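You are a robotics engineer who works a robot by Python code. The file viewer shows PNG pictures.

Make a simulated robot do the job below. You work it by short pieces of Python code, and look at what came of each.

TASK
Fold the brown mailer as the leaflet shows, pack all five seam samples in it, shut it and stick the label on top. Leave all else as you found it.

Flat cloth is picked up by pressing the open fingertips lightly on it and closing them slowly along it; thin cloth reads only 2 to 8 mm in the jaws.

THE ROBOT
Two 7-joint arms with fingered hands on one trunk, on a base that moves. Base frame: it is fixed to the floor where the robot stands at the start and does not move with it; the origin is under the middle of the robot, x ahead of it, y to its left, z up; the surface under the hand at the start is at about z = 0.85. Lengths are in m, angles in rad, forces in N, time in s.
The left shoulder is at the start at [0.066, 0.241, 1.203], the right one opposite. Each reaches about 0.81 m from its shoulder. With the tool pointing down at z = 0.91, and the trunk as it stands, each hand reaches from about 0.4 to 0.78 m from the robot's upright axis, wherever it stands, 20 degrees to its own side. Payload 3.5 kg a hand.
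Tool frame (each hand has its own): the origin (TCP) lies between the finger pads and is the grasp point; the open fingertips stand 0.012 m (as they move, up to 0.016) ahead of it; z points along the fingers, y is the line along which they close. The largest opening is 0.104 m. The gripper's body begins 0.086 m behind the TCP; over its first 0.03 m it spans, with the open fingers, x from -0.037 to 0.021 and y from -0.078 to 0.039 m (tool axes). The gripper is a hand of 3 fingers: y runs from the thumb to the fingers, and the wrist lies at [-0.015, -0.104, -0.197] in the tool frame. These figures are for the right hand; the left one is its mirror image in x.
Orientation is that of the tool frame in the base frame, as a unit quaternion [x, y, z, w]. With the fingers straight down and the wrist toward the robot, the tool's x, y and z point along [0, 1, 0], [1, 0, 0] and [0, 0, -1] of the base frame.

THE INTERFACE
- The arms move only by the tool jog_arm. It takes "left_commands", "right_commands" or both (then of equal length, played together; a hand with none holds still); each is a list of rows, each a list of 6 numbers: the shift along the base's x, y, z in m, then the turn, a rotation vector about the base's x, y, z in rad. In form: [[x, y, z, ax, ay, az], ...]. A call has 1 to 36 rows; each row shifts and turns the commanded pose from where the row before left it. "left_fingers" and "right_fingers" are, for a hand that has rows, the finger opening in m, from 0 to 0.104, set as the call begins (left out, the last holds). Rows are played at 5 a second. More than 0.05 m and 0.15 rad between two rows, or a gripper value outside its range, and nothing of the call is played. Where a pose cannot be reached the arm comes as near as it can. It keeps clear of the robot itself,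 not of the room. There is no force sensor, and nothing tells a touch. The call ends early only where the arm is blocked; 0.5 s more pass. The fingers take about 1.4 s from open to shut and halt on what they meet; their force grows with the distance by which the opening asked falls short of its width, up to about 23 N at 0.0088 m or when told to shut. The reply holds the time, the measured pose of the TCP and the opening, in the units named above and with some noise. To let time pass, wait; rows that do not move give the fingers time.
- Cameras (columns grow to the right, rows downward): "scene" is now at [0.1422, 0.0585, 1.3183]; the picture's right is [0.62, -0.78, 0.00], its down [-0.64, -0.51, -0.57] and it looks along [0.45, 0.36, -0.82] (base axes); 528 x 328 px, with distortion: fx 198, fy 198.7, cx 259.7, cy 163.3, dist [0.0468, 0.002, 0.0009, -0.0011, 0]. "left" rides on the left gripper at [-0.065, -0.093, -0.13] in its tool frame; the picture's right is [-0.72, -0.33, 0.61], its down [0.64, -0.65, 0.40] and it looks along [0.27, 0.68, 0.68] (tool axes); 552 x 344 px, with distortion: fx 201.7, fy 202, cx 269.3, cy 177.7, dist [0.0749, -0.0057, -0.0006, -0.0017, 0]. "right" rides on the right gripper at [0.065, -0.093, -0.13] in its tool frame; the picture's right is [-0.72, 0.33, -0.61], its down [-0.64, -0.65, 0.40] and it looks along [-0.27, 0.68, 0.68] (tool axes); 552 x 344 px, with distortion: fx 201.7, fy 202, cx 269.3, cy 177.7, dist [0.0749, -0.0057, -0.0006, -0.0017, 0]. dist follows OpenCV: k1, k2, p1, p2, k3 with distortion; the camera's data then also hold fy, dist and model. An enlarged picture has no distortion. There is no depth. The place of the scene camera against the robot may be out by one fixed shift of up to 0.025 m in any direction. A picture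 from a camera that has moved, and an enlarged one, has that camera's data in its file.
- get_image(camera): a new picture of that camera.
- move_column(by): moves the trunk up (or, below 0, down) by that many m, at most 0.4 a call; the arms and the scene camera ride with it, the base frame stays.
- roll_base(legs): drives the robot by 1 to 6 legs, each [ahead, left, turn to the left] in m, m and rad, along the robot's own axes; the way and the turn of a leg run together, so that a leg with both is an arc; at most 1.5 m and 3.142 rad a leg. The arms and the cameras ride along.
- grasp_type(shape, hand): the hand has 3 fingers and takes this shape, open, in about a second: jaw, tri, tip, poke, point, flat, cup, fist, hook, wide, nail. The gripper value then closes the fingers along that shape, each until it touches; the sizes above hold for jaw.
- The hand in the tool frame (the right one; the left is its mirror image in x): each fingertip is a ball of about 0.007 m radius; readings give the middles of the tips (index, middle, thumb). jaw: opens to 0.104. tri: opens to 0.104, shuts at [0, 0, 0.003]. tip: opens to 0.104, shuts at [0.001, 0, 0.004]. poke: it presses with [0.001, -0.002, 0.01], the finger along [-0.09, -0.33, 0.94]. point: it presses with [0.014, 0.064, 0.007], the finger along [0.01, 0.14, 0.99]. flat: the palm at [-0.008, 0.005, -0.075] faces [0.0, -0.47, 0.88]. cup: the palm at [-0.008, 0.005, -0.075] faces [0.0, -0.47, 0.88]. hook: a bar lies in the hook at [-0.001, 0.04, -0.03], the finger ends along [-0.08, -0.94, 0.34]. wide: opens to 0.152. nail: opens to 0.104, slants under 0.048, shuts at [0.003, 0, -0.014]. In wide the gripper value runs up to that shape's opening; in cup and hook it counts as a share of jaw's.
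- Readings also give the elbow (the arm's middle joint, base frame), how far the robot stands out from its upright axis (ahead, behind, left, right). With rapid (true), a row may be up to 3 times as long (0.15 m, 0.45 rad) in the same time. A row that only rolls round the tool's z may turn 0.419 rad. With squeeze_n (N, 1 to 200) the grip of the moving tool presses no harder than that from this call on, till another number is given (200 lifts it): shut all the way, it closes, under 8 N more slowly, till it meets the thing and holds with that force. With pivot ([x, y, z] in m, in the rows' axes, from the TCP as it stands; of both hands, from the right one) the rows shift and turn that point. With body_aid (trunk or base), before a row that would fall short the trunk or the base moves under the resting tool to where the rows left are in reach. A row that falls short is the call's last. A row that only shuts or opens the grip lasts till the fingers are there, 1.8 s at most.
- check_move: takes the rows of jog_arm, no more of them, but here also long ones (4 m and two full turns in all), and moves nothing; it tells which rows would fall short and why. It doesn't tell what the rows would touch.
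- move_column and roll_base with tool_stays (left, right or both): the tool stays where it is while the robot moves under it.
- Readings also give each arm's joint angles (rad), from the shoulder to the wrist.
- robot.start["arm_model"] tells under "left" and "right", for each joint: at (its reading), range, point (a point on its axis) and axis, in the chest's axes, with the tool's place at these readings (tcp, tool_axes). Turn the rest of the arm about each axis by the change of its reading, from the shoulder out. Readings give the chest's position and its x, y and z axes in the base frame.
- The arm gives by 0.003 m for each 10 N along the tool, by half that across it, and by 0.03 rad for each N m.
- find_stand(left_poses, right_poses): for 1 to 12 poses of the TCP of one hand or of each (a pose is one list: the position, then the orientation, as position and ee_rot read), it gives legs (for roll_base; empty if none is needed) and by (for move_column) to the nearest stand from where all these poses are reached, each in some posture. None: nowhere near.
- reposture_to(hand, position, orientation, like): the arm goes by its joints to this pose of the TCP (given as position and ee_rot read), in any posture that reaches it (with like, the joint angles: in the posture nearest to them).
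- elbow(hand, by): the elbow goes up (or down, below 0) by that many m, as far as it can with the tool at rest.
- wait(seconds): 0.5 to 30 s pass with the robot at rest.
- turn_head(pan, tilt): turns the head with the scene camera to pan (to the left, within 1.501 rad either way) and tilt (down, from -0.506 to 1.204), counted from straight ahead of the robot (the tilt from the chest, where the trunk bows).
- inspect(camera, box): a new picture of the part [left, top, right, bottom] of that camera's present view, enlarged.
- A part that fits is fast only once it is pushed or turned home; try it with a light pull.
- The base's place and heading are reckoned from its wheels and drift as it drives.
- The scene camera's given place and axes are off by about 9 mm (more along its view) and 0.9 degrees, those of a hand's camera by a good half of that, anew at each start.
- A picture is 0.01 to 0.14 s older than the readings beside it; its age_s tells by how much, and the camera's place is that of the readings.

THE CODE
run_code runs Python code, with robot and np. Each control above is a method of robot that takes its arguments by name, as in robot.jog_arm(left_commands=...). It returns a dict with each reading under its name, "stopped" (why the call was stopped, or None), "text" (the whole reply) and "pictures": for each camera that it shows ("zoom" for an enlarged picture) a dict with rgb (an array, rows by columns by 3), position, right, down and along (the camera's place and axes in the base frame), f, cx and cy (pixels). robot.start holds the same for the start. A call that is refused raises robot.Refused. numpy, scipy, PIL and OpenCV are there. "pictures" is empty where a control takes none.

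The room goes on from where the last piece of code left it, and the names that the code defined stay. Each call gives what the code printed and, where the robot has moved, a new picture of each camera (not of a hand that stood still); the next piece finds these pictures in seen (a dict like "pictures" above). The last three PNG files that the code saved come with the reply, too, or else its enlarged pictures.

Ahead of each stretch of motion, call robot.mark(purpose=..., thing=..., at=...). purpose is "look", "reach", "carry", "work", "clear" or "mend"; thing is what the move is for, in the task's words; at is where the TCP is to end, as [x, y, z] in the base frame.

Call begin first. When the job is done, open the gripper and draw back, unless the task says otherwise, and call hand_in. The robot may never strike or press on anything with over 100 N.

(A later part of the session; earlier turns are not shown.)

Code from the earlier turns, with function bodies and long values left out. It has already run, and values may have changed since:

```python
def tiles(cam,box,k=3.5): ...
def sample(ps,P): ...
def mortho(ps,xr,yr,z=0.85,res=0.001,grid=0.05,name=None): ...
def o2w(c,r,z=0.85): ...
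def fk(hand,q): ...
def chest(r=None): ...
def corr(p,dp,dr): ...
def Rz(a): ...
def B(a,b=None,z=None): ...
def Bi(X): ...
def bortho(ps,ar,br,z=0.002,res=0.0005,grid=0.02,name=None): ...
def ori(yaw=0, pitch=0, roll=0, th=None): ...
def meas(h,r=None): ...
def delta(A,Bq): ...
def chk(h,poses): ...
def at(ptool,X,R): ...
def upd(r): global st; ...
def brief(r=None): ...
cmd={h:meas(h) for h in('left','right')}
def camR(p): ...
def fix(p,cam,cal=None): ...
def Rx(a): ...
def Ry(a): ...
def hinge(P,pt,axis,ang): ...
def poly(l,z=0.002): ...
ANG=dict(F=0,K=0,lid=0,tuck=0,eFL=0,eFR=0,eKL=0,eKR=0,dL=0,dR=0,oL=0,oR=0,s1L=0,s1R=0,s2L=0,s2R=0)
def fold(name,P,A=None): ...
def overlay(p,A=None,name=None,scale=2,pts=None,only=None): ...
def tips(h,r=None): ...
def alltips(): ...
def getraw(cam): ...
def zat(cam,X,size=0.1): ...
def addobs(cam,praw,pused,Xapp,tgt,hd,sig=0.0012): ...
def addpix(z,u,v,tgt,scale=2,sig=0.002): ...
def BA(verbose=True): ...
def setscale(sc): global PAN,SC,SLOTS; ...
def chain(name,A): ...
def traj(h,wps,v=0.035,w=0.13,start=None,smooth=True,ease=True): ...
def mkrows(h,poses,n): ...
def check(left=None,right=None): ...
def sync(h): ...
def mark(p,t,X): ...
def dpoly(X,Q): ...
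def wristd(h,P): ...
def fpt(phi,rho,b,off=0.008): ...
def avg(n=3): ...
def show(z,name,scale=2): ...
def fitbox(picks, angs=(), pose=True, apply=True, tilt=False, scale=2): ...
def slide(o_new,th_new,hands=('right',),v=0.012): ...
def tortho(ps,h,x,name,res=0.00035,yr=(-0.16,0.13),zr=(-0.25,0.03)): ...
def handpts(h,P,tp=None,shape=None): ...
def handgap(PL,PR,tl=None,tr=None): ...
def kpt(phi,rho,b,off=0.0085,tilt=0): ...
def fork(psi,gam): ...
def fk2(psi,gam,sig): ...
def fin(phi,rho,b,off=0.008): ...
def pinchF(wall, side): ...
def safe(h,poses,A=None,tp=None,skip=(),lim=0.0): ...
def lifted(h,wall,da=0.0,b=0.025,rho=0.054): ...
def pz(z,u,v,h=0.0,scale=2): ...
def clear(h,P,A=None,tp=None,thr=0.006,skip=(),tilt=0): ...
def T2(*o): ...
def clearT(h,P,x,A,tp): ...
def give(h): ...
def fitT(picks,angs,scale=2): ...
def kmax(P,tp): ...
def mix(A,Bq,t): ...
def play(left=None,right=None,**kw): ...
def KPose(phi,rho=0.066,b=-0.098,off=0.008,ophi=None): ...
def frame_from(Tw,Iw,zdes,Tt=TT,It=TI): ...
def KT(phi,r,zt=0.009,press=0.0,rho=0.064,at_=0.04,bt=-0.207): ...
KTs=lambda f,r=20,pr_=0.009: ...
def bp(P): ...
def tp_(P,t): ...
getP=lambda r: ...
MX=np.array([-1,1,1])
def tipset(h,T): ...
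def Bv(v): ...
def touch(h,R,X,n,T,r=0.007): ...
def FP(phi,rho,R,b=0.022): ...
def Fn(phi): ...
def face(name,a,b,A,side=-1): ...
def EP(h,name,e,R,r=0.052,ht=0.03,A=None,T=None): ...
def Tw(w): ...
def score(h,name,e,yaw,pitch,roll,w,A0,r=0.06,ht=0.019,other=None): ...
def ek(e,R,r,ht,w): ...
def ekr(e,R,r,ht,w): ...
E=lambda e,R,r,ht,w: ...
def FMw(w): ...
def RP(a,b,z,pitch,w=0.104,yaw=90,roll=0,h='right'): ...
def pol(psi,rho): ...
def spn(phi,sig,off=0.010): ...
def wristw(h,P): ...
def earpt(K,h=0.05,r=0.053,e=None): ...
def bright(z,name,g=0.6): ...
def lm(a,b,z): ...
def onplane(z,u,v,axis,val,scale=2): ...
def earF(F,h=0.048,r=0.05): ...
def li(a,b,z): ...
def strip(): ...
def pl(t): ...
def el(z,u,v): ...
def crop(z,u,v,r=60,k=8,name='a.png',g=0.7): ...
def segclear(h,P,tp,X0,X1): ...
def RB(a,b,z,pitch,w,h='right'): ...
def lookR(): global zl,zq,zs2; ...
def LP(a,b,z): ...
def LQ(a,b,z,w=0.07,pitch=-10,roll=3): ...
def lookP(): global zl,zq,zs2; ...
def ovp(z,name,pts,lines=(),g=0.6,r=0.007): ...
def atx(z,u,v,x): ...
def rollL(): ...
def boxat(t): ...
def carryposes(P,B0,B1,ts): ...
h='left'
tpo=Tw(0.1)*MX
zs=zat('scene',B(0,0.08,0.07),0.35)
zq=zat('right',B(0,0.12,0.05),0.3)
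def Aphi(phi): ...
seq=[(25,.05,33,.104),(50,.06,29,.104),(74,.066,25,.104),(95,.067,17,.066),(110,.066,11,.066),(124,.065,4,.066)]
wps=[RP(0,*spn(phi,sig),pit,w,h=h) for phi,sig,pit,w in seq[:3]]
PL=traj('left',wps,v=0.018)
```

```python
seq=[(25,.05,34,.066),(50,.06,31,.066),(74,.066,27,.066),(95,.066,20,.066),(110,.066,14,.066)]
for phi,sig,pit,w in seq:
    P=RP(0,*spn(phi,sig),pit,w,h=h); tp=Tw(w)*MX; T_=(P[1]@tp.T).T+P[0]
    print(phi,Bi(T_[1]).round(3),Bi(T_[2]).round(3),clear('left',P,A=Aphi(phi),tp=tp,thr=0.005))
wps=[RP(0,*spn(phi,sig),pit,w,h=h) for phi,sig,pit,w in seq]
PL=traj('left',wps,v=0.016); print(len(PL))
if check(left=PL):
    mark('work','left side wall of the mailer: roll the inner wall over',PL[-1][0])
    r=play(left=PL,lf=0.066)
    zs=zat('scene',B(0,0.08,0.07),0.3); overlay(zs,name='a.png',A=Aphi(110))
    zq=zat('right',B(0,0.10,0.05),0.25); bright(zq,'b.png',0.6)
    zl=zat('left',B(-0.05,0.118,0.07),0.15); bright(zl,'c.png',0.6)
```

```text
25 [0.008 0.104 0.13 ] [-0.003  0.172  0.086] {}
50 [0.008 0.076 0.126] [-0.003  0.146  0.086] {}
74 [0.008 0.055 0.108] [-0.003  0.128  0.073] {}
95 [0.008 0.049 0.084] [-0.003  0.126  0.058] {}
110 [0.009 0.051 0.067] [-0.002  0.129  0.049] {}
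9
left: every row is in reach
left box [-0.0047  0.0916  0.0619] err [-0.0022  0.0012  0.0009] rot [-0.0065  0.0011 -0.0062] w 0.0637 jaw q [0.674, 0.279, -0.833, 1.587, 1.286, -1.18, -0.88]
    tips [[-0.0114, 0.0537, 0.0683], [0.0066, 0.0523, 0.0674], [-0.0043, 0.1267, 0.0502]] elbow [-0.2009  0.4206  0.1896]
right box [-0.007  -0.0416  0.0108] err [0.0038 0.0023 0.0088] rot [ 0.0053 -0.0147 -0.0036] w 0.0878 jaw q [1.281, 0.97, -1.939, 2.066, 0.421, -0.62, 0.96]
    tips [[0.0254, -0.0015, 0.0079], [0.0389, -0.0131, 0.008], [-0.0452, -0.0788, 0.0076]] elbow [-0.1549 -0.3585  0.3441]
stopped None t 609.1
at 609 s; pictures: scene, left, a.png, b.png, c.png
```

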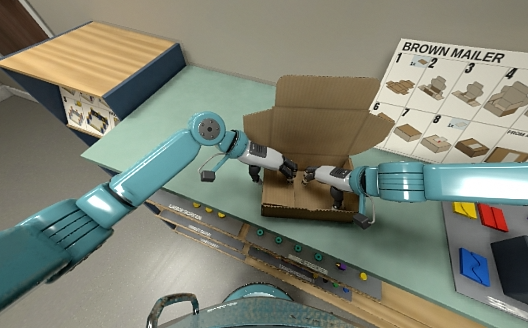

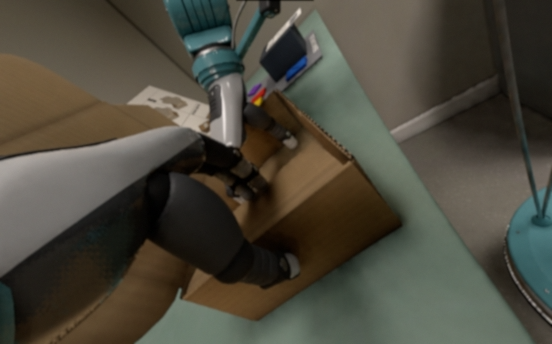

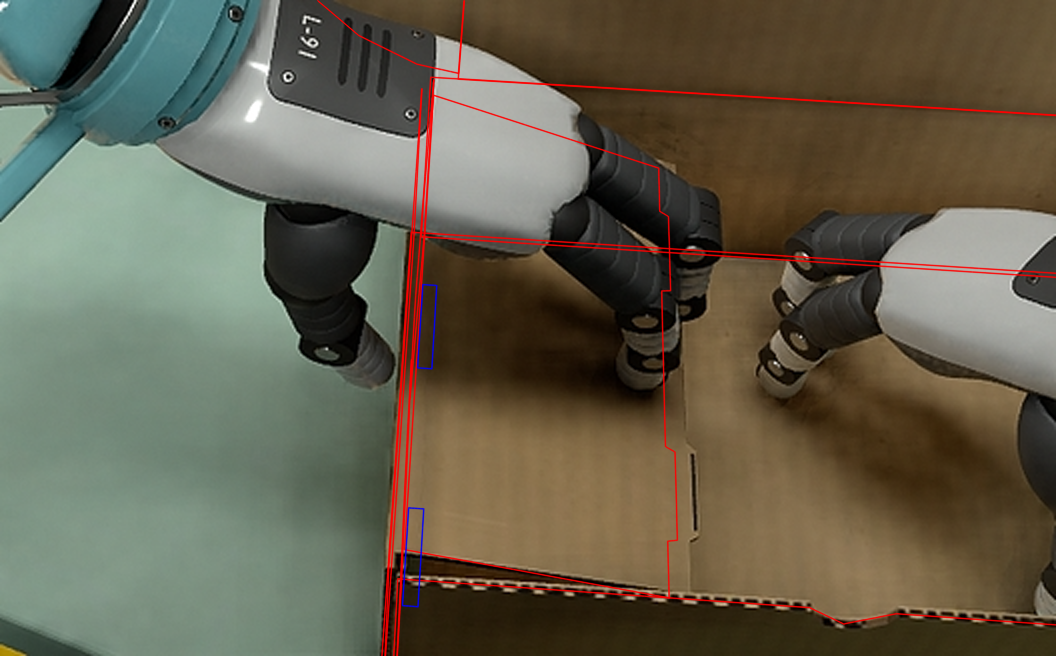

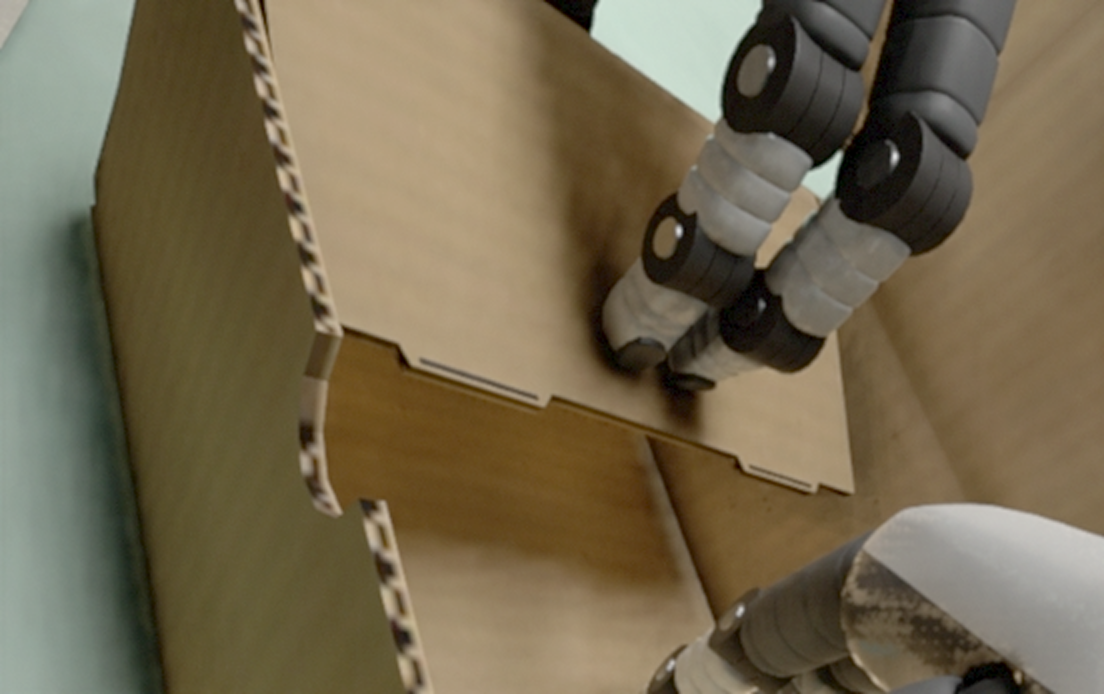

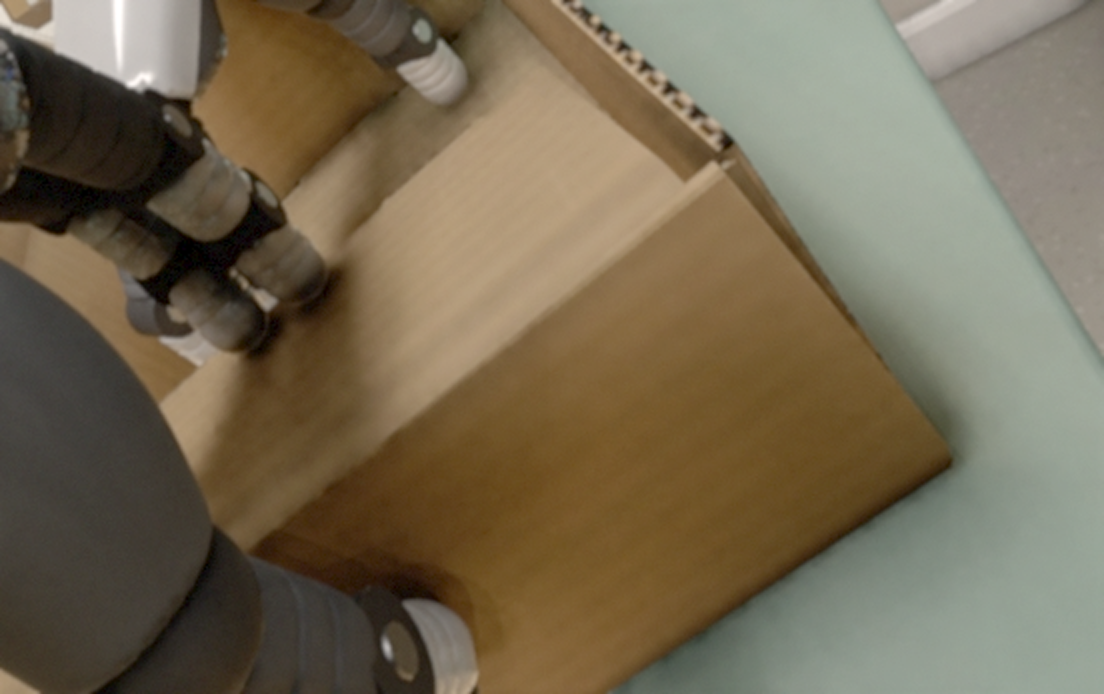

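```python
seq=[(124,.065,7,.05),(138,.065,2,.05),(146,.065,0,.05)]
for phi,sig,pit,w in seq:
    P=RP(0,*spn(phi,sig),pit,w,h=h); tp=Tw(w)*MX; T_=(P[1]@tp.T).T+P[0]
    print(phi,Bi(T_[1]).round(3),Bi(T_[2]).round(3),clear('left',P,A=Aphi(phi),tp=tp,thr=0.005))
wps=[RP(0,*spn(phi,sig),pit,w,h=h) for phi,sig,pit,w in seq]
PL=traj('left',wps,v=0.012); print(len(PL))
if check(left=PL):
    r=play(left=PL[:2],show=False)
    r=play(left=PL[2:],lf=0.05)
    zs=zat('scene',B(0,0.08,0.07),0.3); overlay(zs,name='a.png',A=Aphi(146))
    zq=zat('right',B(0,0.10,0.05),0.25); bright(zq,'b.png',0.6)
    zl=zat('left',B(-0.05,0.118,0.07),0.10); bright(zl,'c.png',0.6)
```

```text
124 [0.008 0.057 0.052] [-0.003  0.121  0.046] {'thumb/eFL': 0.004, 'thumb/oL': 0.0}
138 [0.008 0.065 0.038] [-0.003  0.13   0.038] {}
146 [0.008 0.071 0.032] [-0.003  0.136  0.033] {}
4
left: every row is in reach
left box [-0.0026  0.1041  0.0388] err [-0.0001  0.0007  0.0031] rot [-0.0025 -0.0037 -0.0042] w 0.0593 jaw q [0.752, 0.248, -0.949, 1.564, 1.105, -1.276, -0.728]
    tips [[-0.0087, 0.0651, 0.0353], [0.008, 0.0641, 0.0345], [-0.0021, 0.1374, 0.0359]] elbow [-0.181   0.4075  0.2011]
right box [-0.007  -0.0417  0.0108] err [0.0037 0.0022 0.0088] rot [ 0.0053 -0.0147 -0.0036] w 0.0878 jaw q [1.281, 0.97, -1.939, 2.066, 0.422, -0.62, 0.96]
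    tips [[0.0253, -0.0016, 0.0079], [0.0388, -0.0132, 0.008], [-0.0452, -0.0789, 0.0076]] elbow [-0.1549 -0.3585  0.3441]
stopped None t 611.2
at 612 s; pictures: scene, left, a.png, b.png, c.png
```

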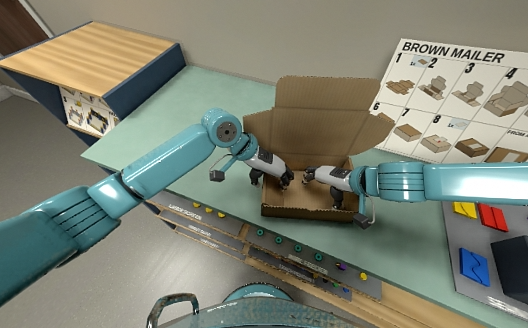

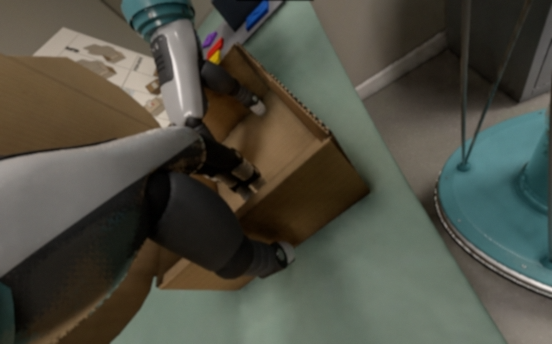

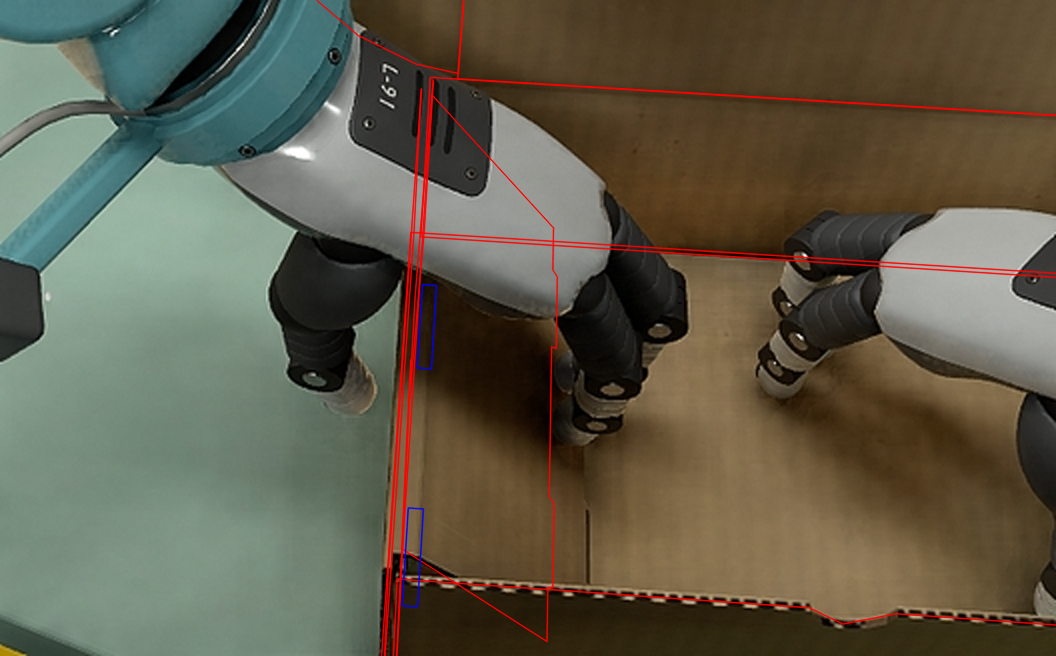

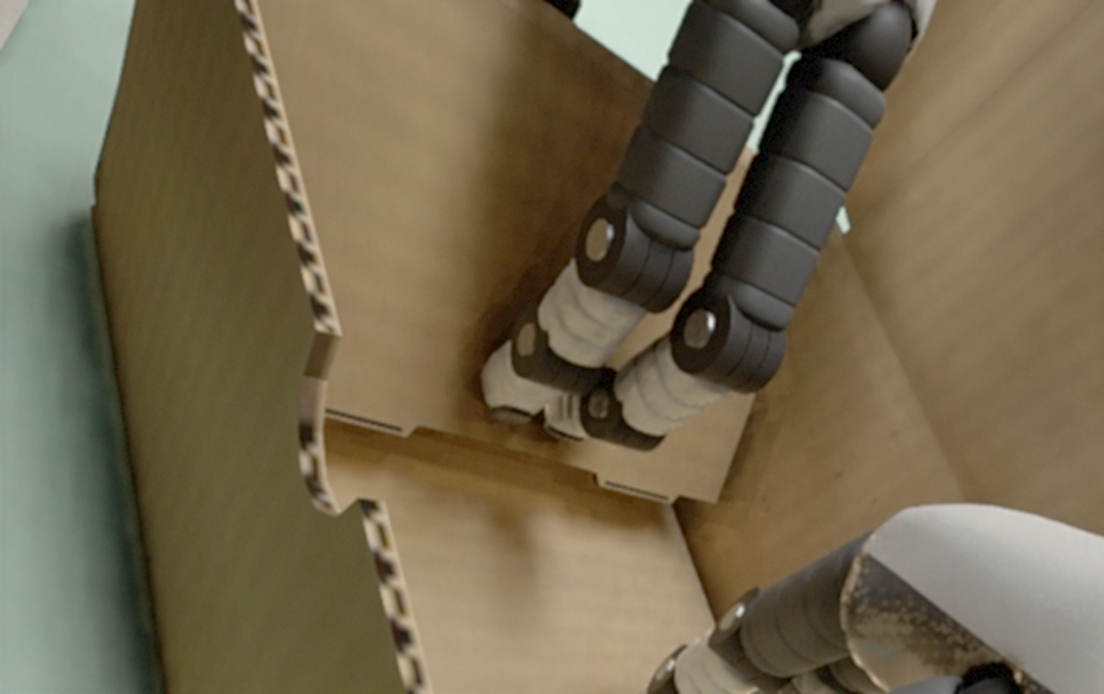

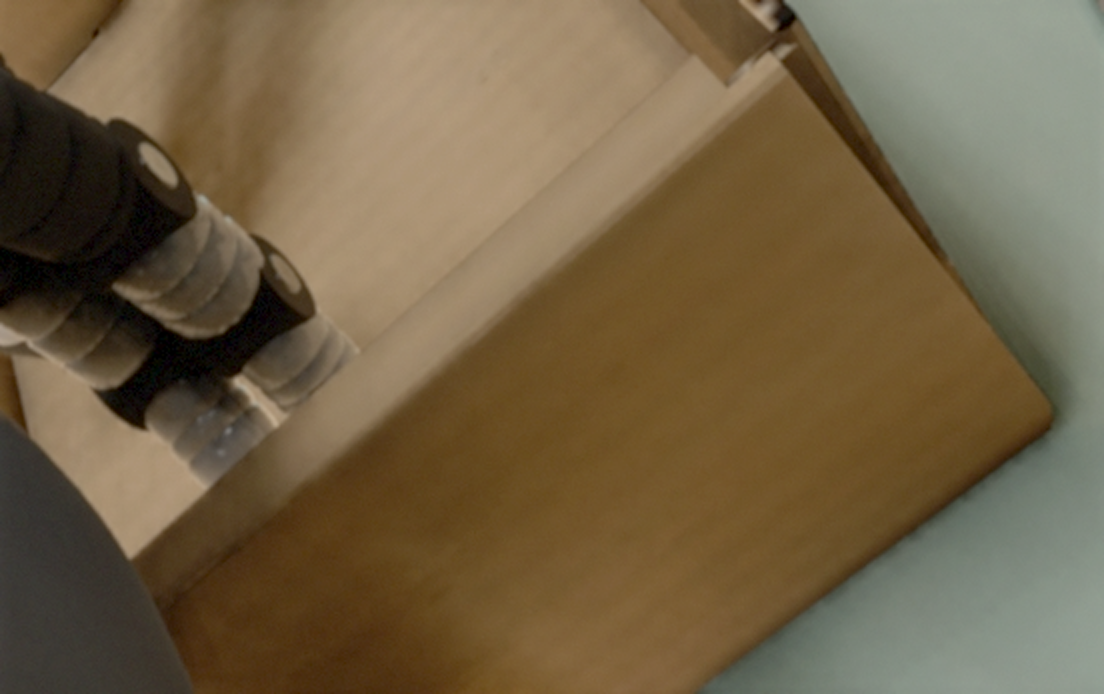

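```python
wps=[RB(0.004,0.074,0.028,0,0.066,h),RB(0.012,0.081,0.025,0,0.066,h)]
PL=traj('left',wps,v=0.009); print(len(PL))
P2=RB(0.018,0.1015,0.024,0,0.024,h)
for P,w,phi in[(wps[-1],0.066,156),(P2,0.024,176)]:
    print(Bi(P[0]).round(4),clear('left',P,A=dict(s1L=65,s2L=phi-65),tp=Tw(w)*MX,thr=0.005))
if check(left=PL+[P2]):
    r=play(left=PL,lf=0.066,show=False)
    r=play(left=traj('left',[P2],v=0.002),lf=0.024)
    zs=zat('scene',B(0,0.10,0.05),0.08); bright(zs,'a.png',0.6)
    zq=zat('right',B(0.02,0.11,0.01),0.13); bright(zq,'b.png',0.6)
    zl=zat('left',B(-0.05,0.116,0.08),0.08); bright(zl,'c.png',0.6)
```

```text
4
[0.0095 0.121  0.029 ] {}
[0.0155 0.1205 0.028 ] {}
left: every row is in reach
left box [0.0127 0.1237 0.0304] err [-0.0028  0.0032  0.0024] rot [-0.0003 -0.002  -0.0042] w 0.0252 jaw q [0.768, 0.262, -0.929, 1.489, 1.15, -1.269, -0.813]
    tips [[0.0064, 0.1016, 0.0267], [0.0233, 0.0999, 0.0265], [0.0117, 0.129, 0.03]] elbow [-0.176   0.4129  0.2045]
right box [-0.0071 -0.0417  0.0108] err [0.0036 0.0022 0.0088] rot [ 0.0053 -0.0147 -0.0036] w 0.0879 jaw q [1.281, 0.97, -1.939, 2.066, 0.422, -0.62, 0.96]
    tips [[0.0252, -0.0016, 0.0079], [0.0387, -0.0131, 0.008], [-0.0453, -0.0789, 0.0076]] elbow [-0.1535 -0.3555  0.3449]
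stopped None t 615.6
at 616 s; pictures: scene, left, a.png, b.png, c.png
```

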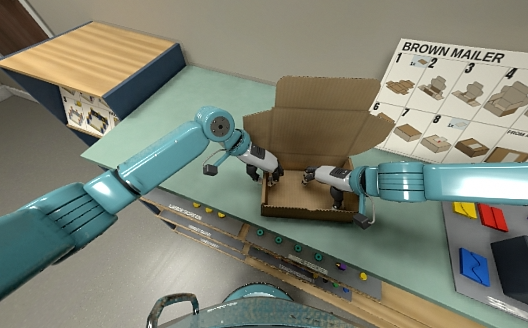

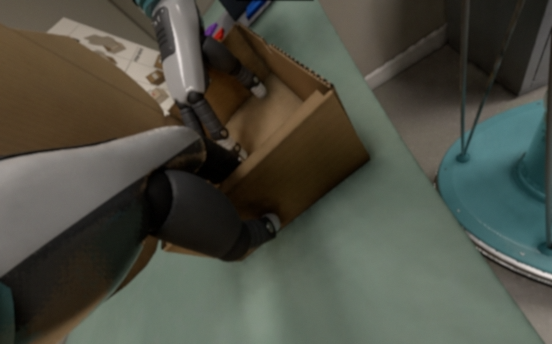

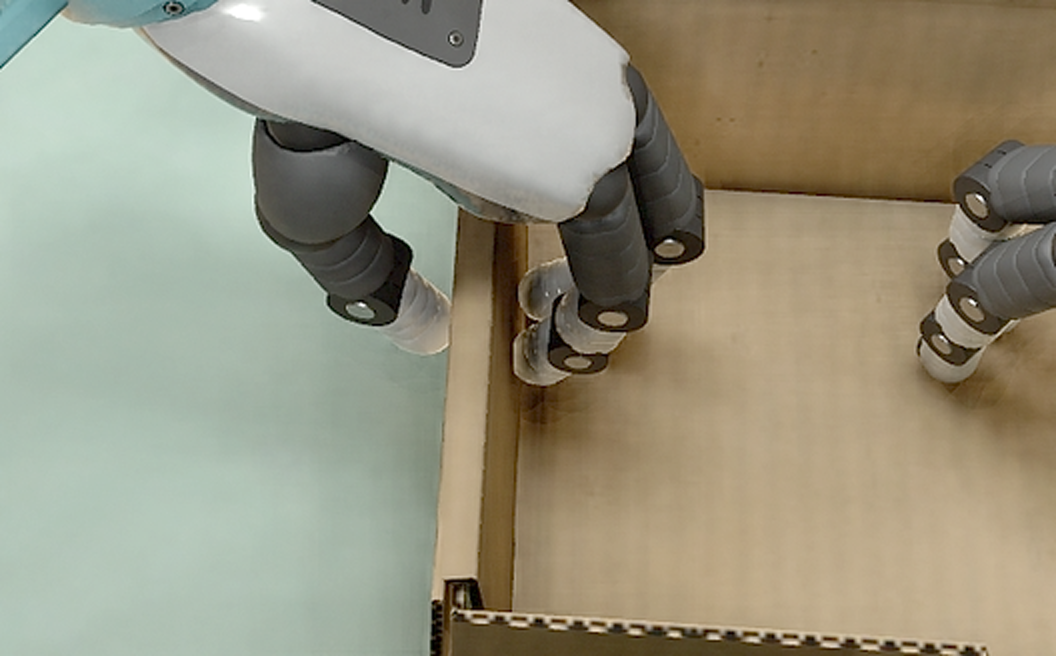

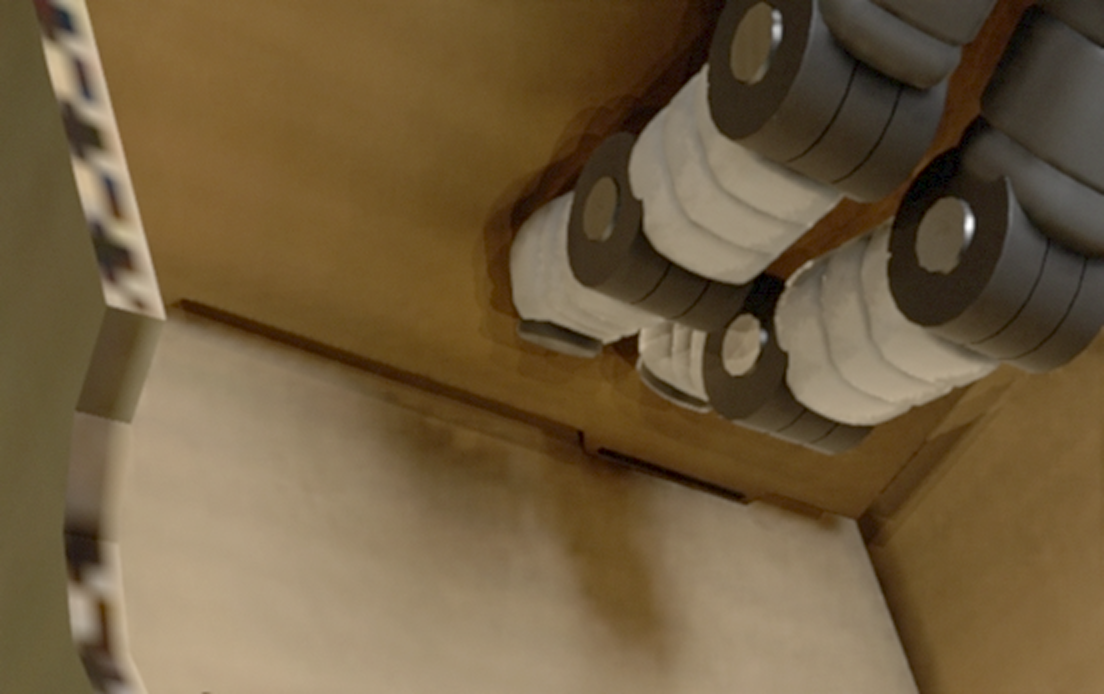

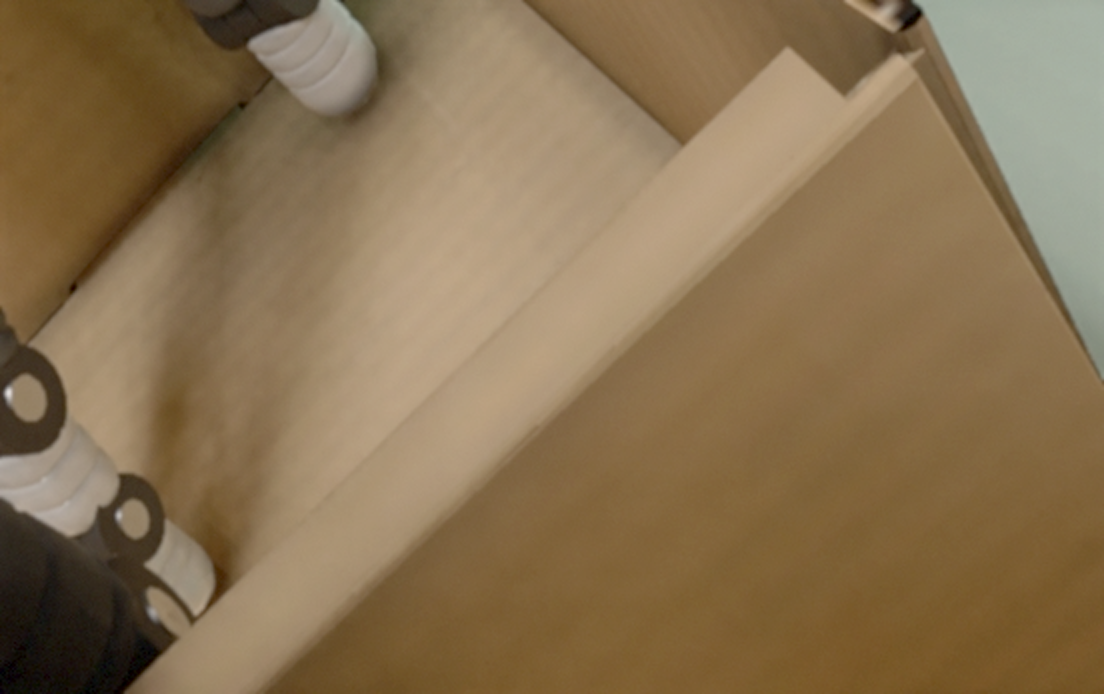

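```python
P3=(cmd['left'][0]+Bv([0,0.003,0]),cmd['left'][1])
mark('work','left side wall of the mailer: inner wall out against the ears',P3[0])
r=play(left=[P3]*3,lf=0.0,squeeze_n=12)
def lookL():
    global zs,zq,zl
    zs=zat('scene',B(0,0.10,0.05),0.08); bright(zs,'a.png',0.6)
    zq=zat('right',B(0.02,0.11,0.01),0.10); bright(zq,'b.png',0.6)
    zl=zat('left',B(-0.05,0.116,0.08),0.08); bright(zl,'c.png',0.6)
lookL()
```

```text
left box [0.0157 0.1222 0.0299] err [ 0.0002 -0.0013  0.0019] rot [-0.0042 -0.0014 -0.0062] w 0.0226 jaw q [0.766, 0.265, -0.927, 1.491, 1.154, -1.267, -0.815]
    tips [[0.0094, 0.1001, 0.0263], [0.0264, 0.101, 0.0263], [0.0145, 0.1261, 0.0302]] elbow [-0.1763  0.4135  0.2058]
right box [-0.0071 -0.0417  0.0108] err [0.0036 0.0022 0.0088] rot [ 0.0063 -0.013  -0.0036] w 0.0879 jaw q [1.283, 0.97, -1.941, 2.066, 0.422, -0.62, 0.96]
    tips [[0.0252, -0.0016, 0.0079], [0.0387, -0.0131, 0.008], [-0.0453, -0.0789, 0.0077]] elbow [-0.1558 -0.3561  0.3419]
stopped None t 616.6
at 617 s; pictures: scene, a.png, b.png, c.png
```

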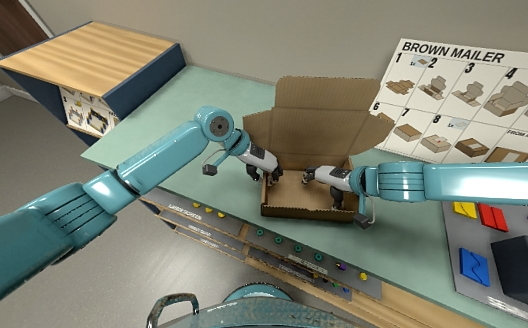

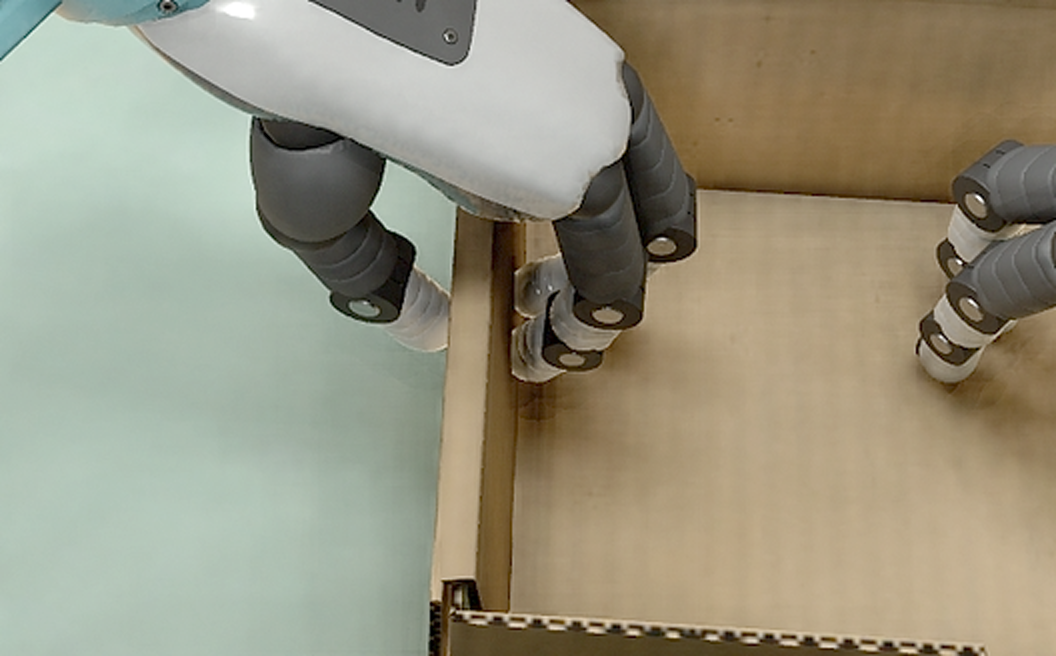

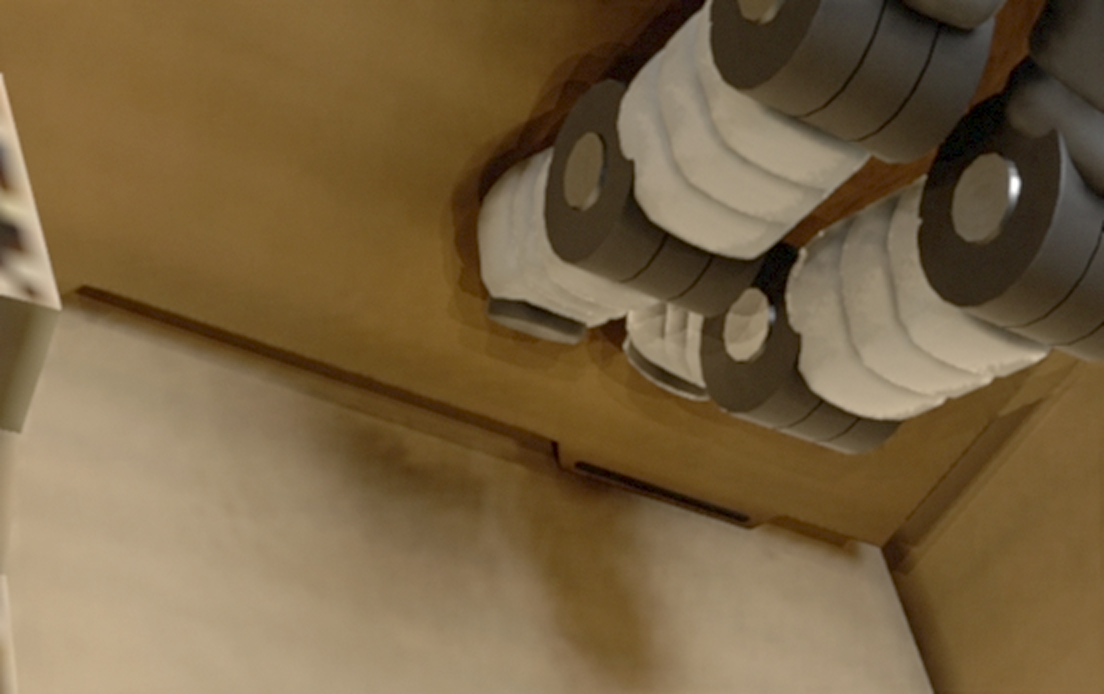

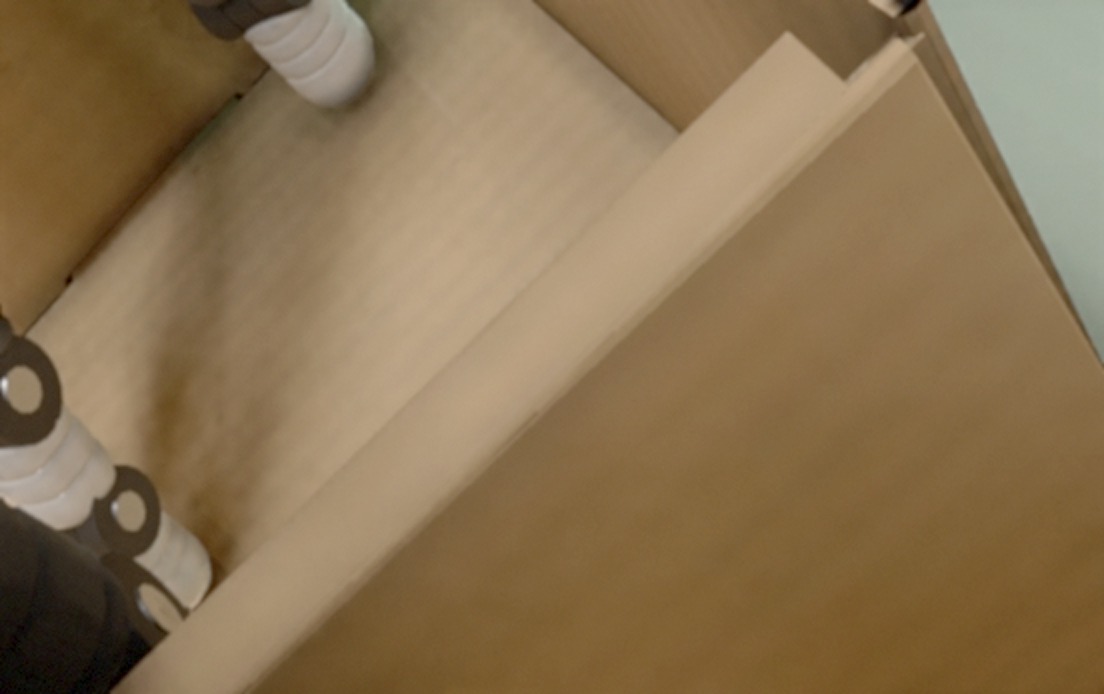

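```python
P3=(cmd['left'][0]+Bv([0,0.0055,0]),cmd['left'][1])
r=play(left=traj('left',[P3],v=0.002)); lookL()
```

```text
left box [0.013  0.1265 0.0321] err [-0.0025 -0.0025  0.0041] rot [-0.0068 -0.0051 -0.0082] w 0.0213 jaw q [0.764, 0.276, -0.922, 1.494, 1.162, -1.269, -0.826]
    tips [[0.0066, 0.1044, 0.0285], [0.0234, 0.1042, 0.0299], [0.0116, 0.1296, 0.0318]] elbow [-0.1805  0.4145  0.203 ]
right box [-0.008  -0.0418  0.0111] err [0.0027 0.0021 0.0091] rot [ 0.0056 -0.0102  0.0008] w 0.0886 jaw q [1.285, 0.967, -1.943, 2.066, 0.428, -0.618, 0.958]
    tips [[0.0241, -0.0016, 0.0081], [0.039, -0.011, 0.0095], [-0.0463, -0.0784, 0.008]] elbow [-0.1513 -0.3557  0.3466]
stopped None t 617.7
at 618 s; pictures: scene, left, a.png, b.png, c.png
```

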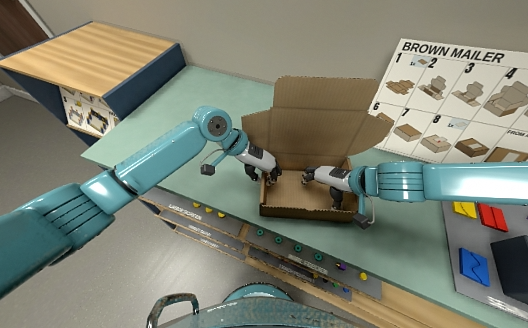

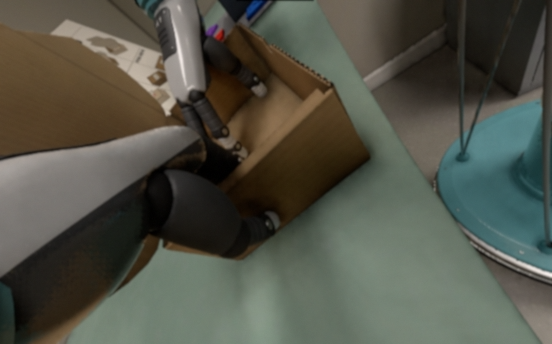

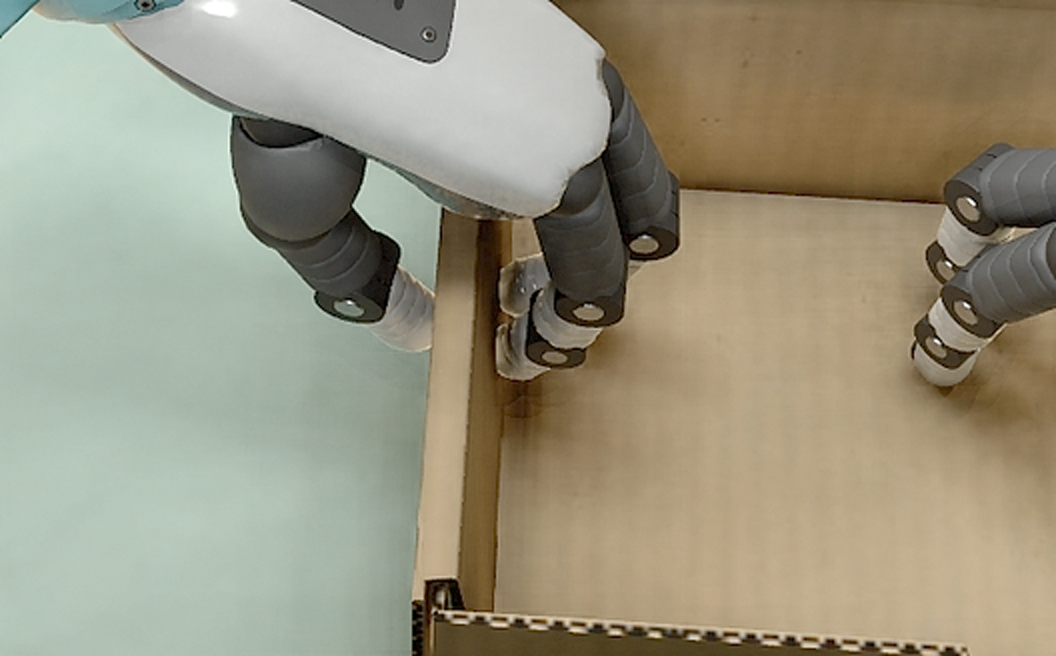

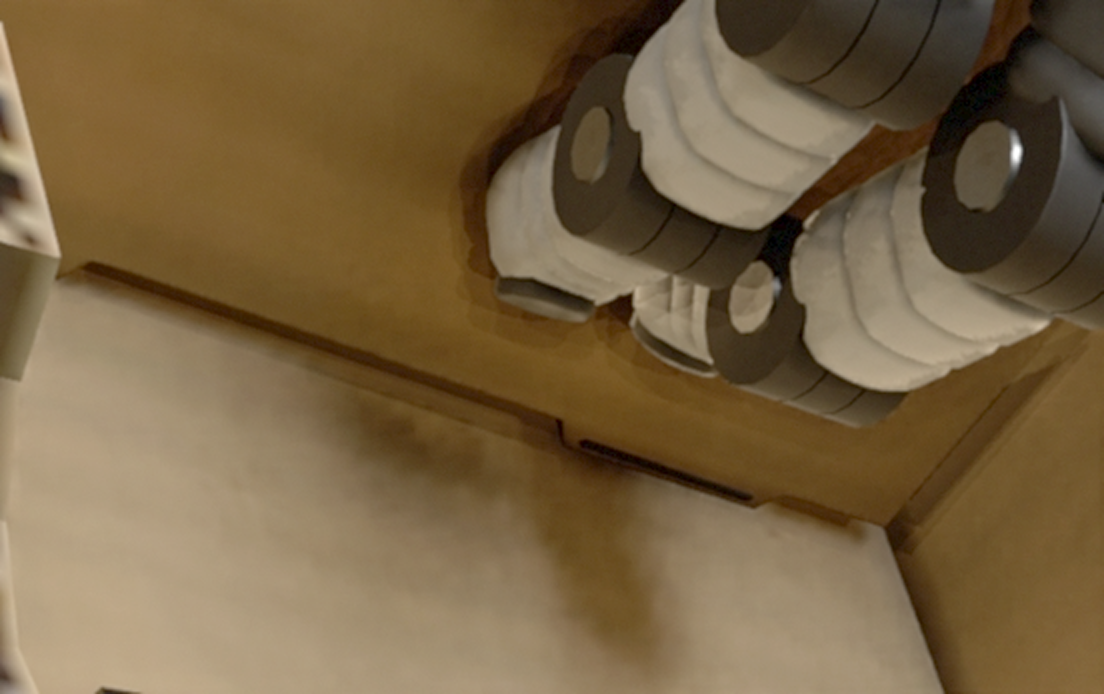

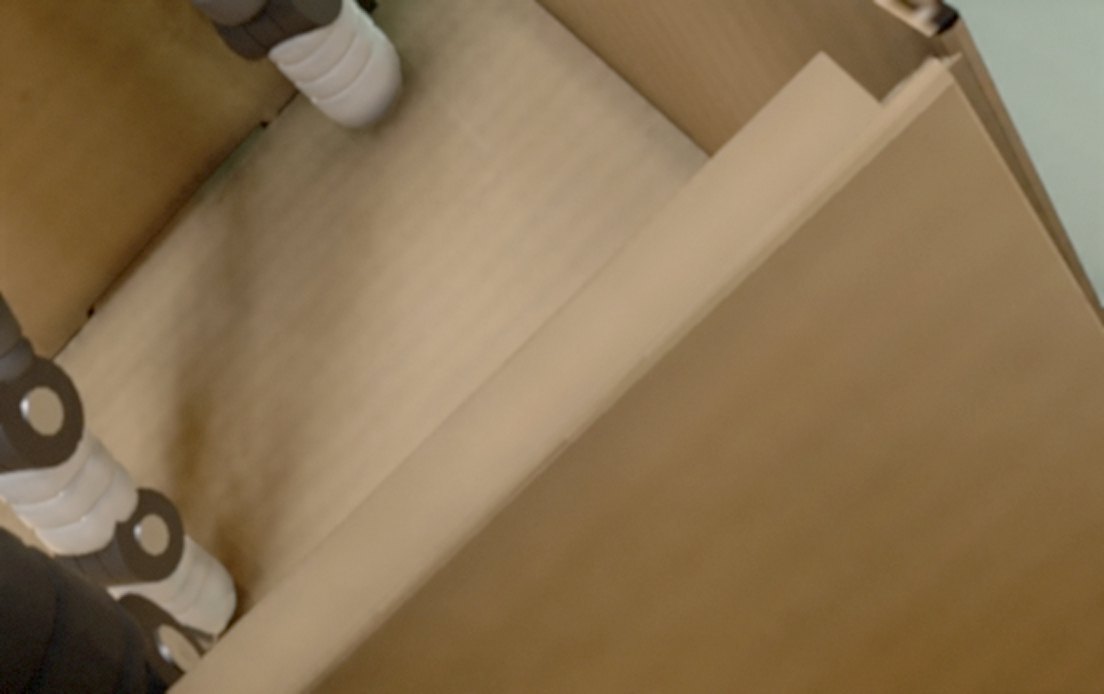

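```python
r=play(left=[cmd['left']]*3,lf=0.0,squeeze_n=200); lookL()
```

```text
left box [0.0137 0.1282 0.0299] err [-0.0018 -0.0008  0.0019] rot [-0.0065 -0.0032 -0.0062] w 0.0181 jaw q [0.764, 0.278, -0.92, 1.494, 1.162, -1.269, -0.827]
    tips [[0.0071, 0.1105, 0.0274], [0.0246, 0.1093, 0.027], [0.0118, 0.1281, 0.0305]] elbow [-0.1808  0.4194  0.2032]
right box [-0.0079 -0.0417  0.011 ] err [0.0028 0.0021 0.009 ] rot [ 0.0056 -0.0102  0.0008] w 0.0886 jaw q [1.285, 0.967, -1.943, 2.066, 0.428, -0.616, 0.956]
    tips [[0.0242, -0.0015, 0.008], [0.0391, -0.011, 0.0094], [-0.0462, -0.0784, 0.0079]] elbow [-0.1513 -0.3557  0.3466]
stopped None t 618.6
at 619 s; pictures: scene, left, a.png, b.png, c.png
```

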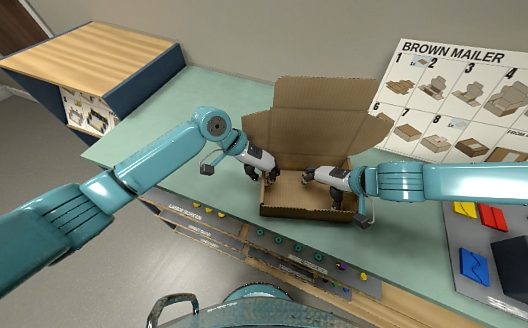

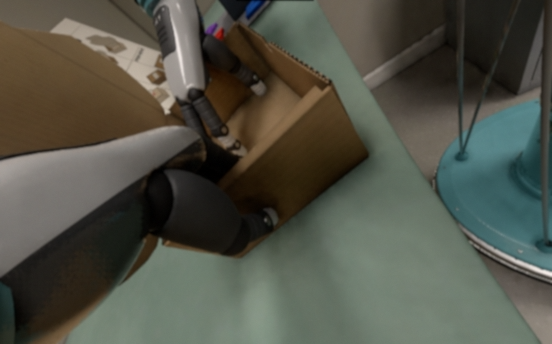

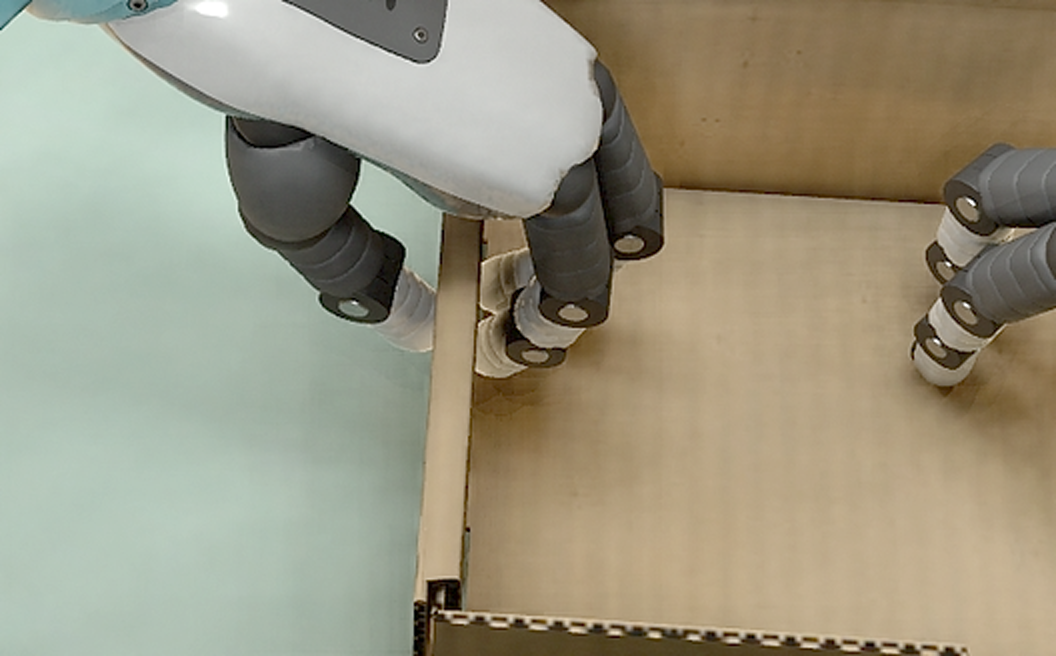

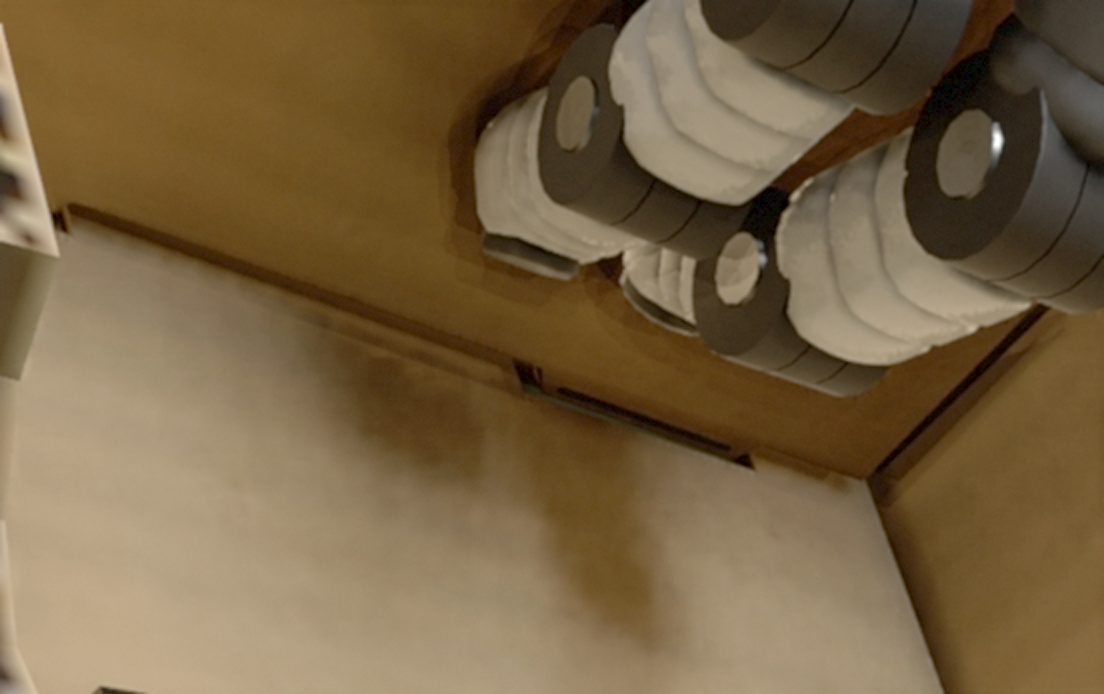

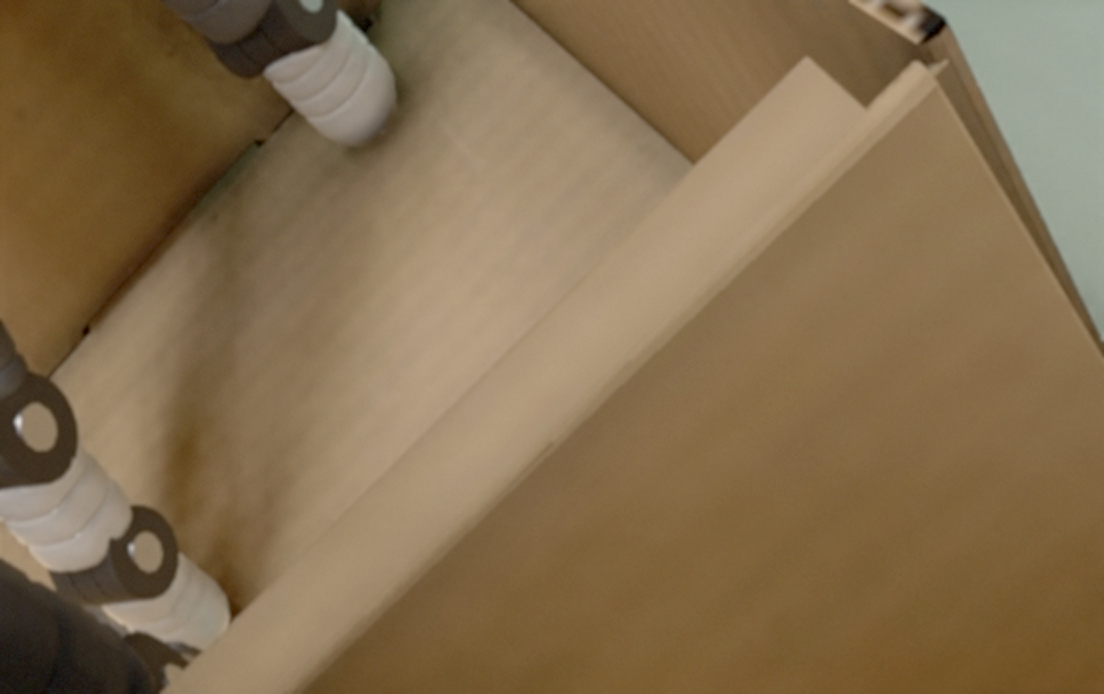

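```python
mark('work','left side wall of the mailer: tabs into the slots',cmd['left'][0])
r=play(left=[cmd['left']]*3,lf=0.0,squeeze_n=7); lookL()
```

```text
left box [0.0138 0.1283 0.0302] err [-0.0017 -0.0007  0.0022] rot [-0.0065 -0.0032 -0.0062] w 0.0182 jaw q [0.764, 0.278, -0.92, 1.494, 1.161, -1.271, -0.826]
    tips [[0.0077, 0.1097, 0.0258], [0.0233, 0.1083, 0.0272], [0.0125, 0.1297, 0.0306]] elbow [-0.1789  0.4149  0.2045]
right box [-0.0079 -0.0417  0.011 ] err [0.0028 0.0021 0.009 ] rot [ 0.0056 -0.0102  0.0008] w 0.0886 jaw q [1.285, 0.967, -1.943, 2.066, 0.428, -0.616, 0.958]
    tips [[0.0242, -0.0015, 0.008], [0.0391, -0.011, 0.0094], [-0.0462, -0.0784, 0.0079]] elbow [-0.1513 -0.3557  0.3466]
stopped None t 619.6
at 620 s; pictures: scene, a.png, b.png, c.png
```

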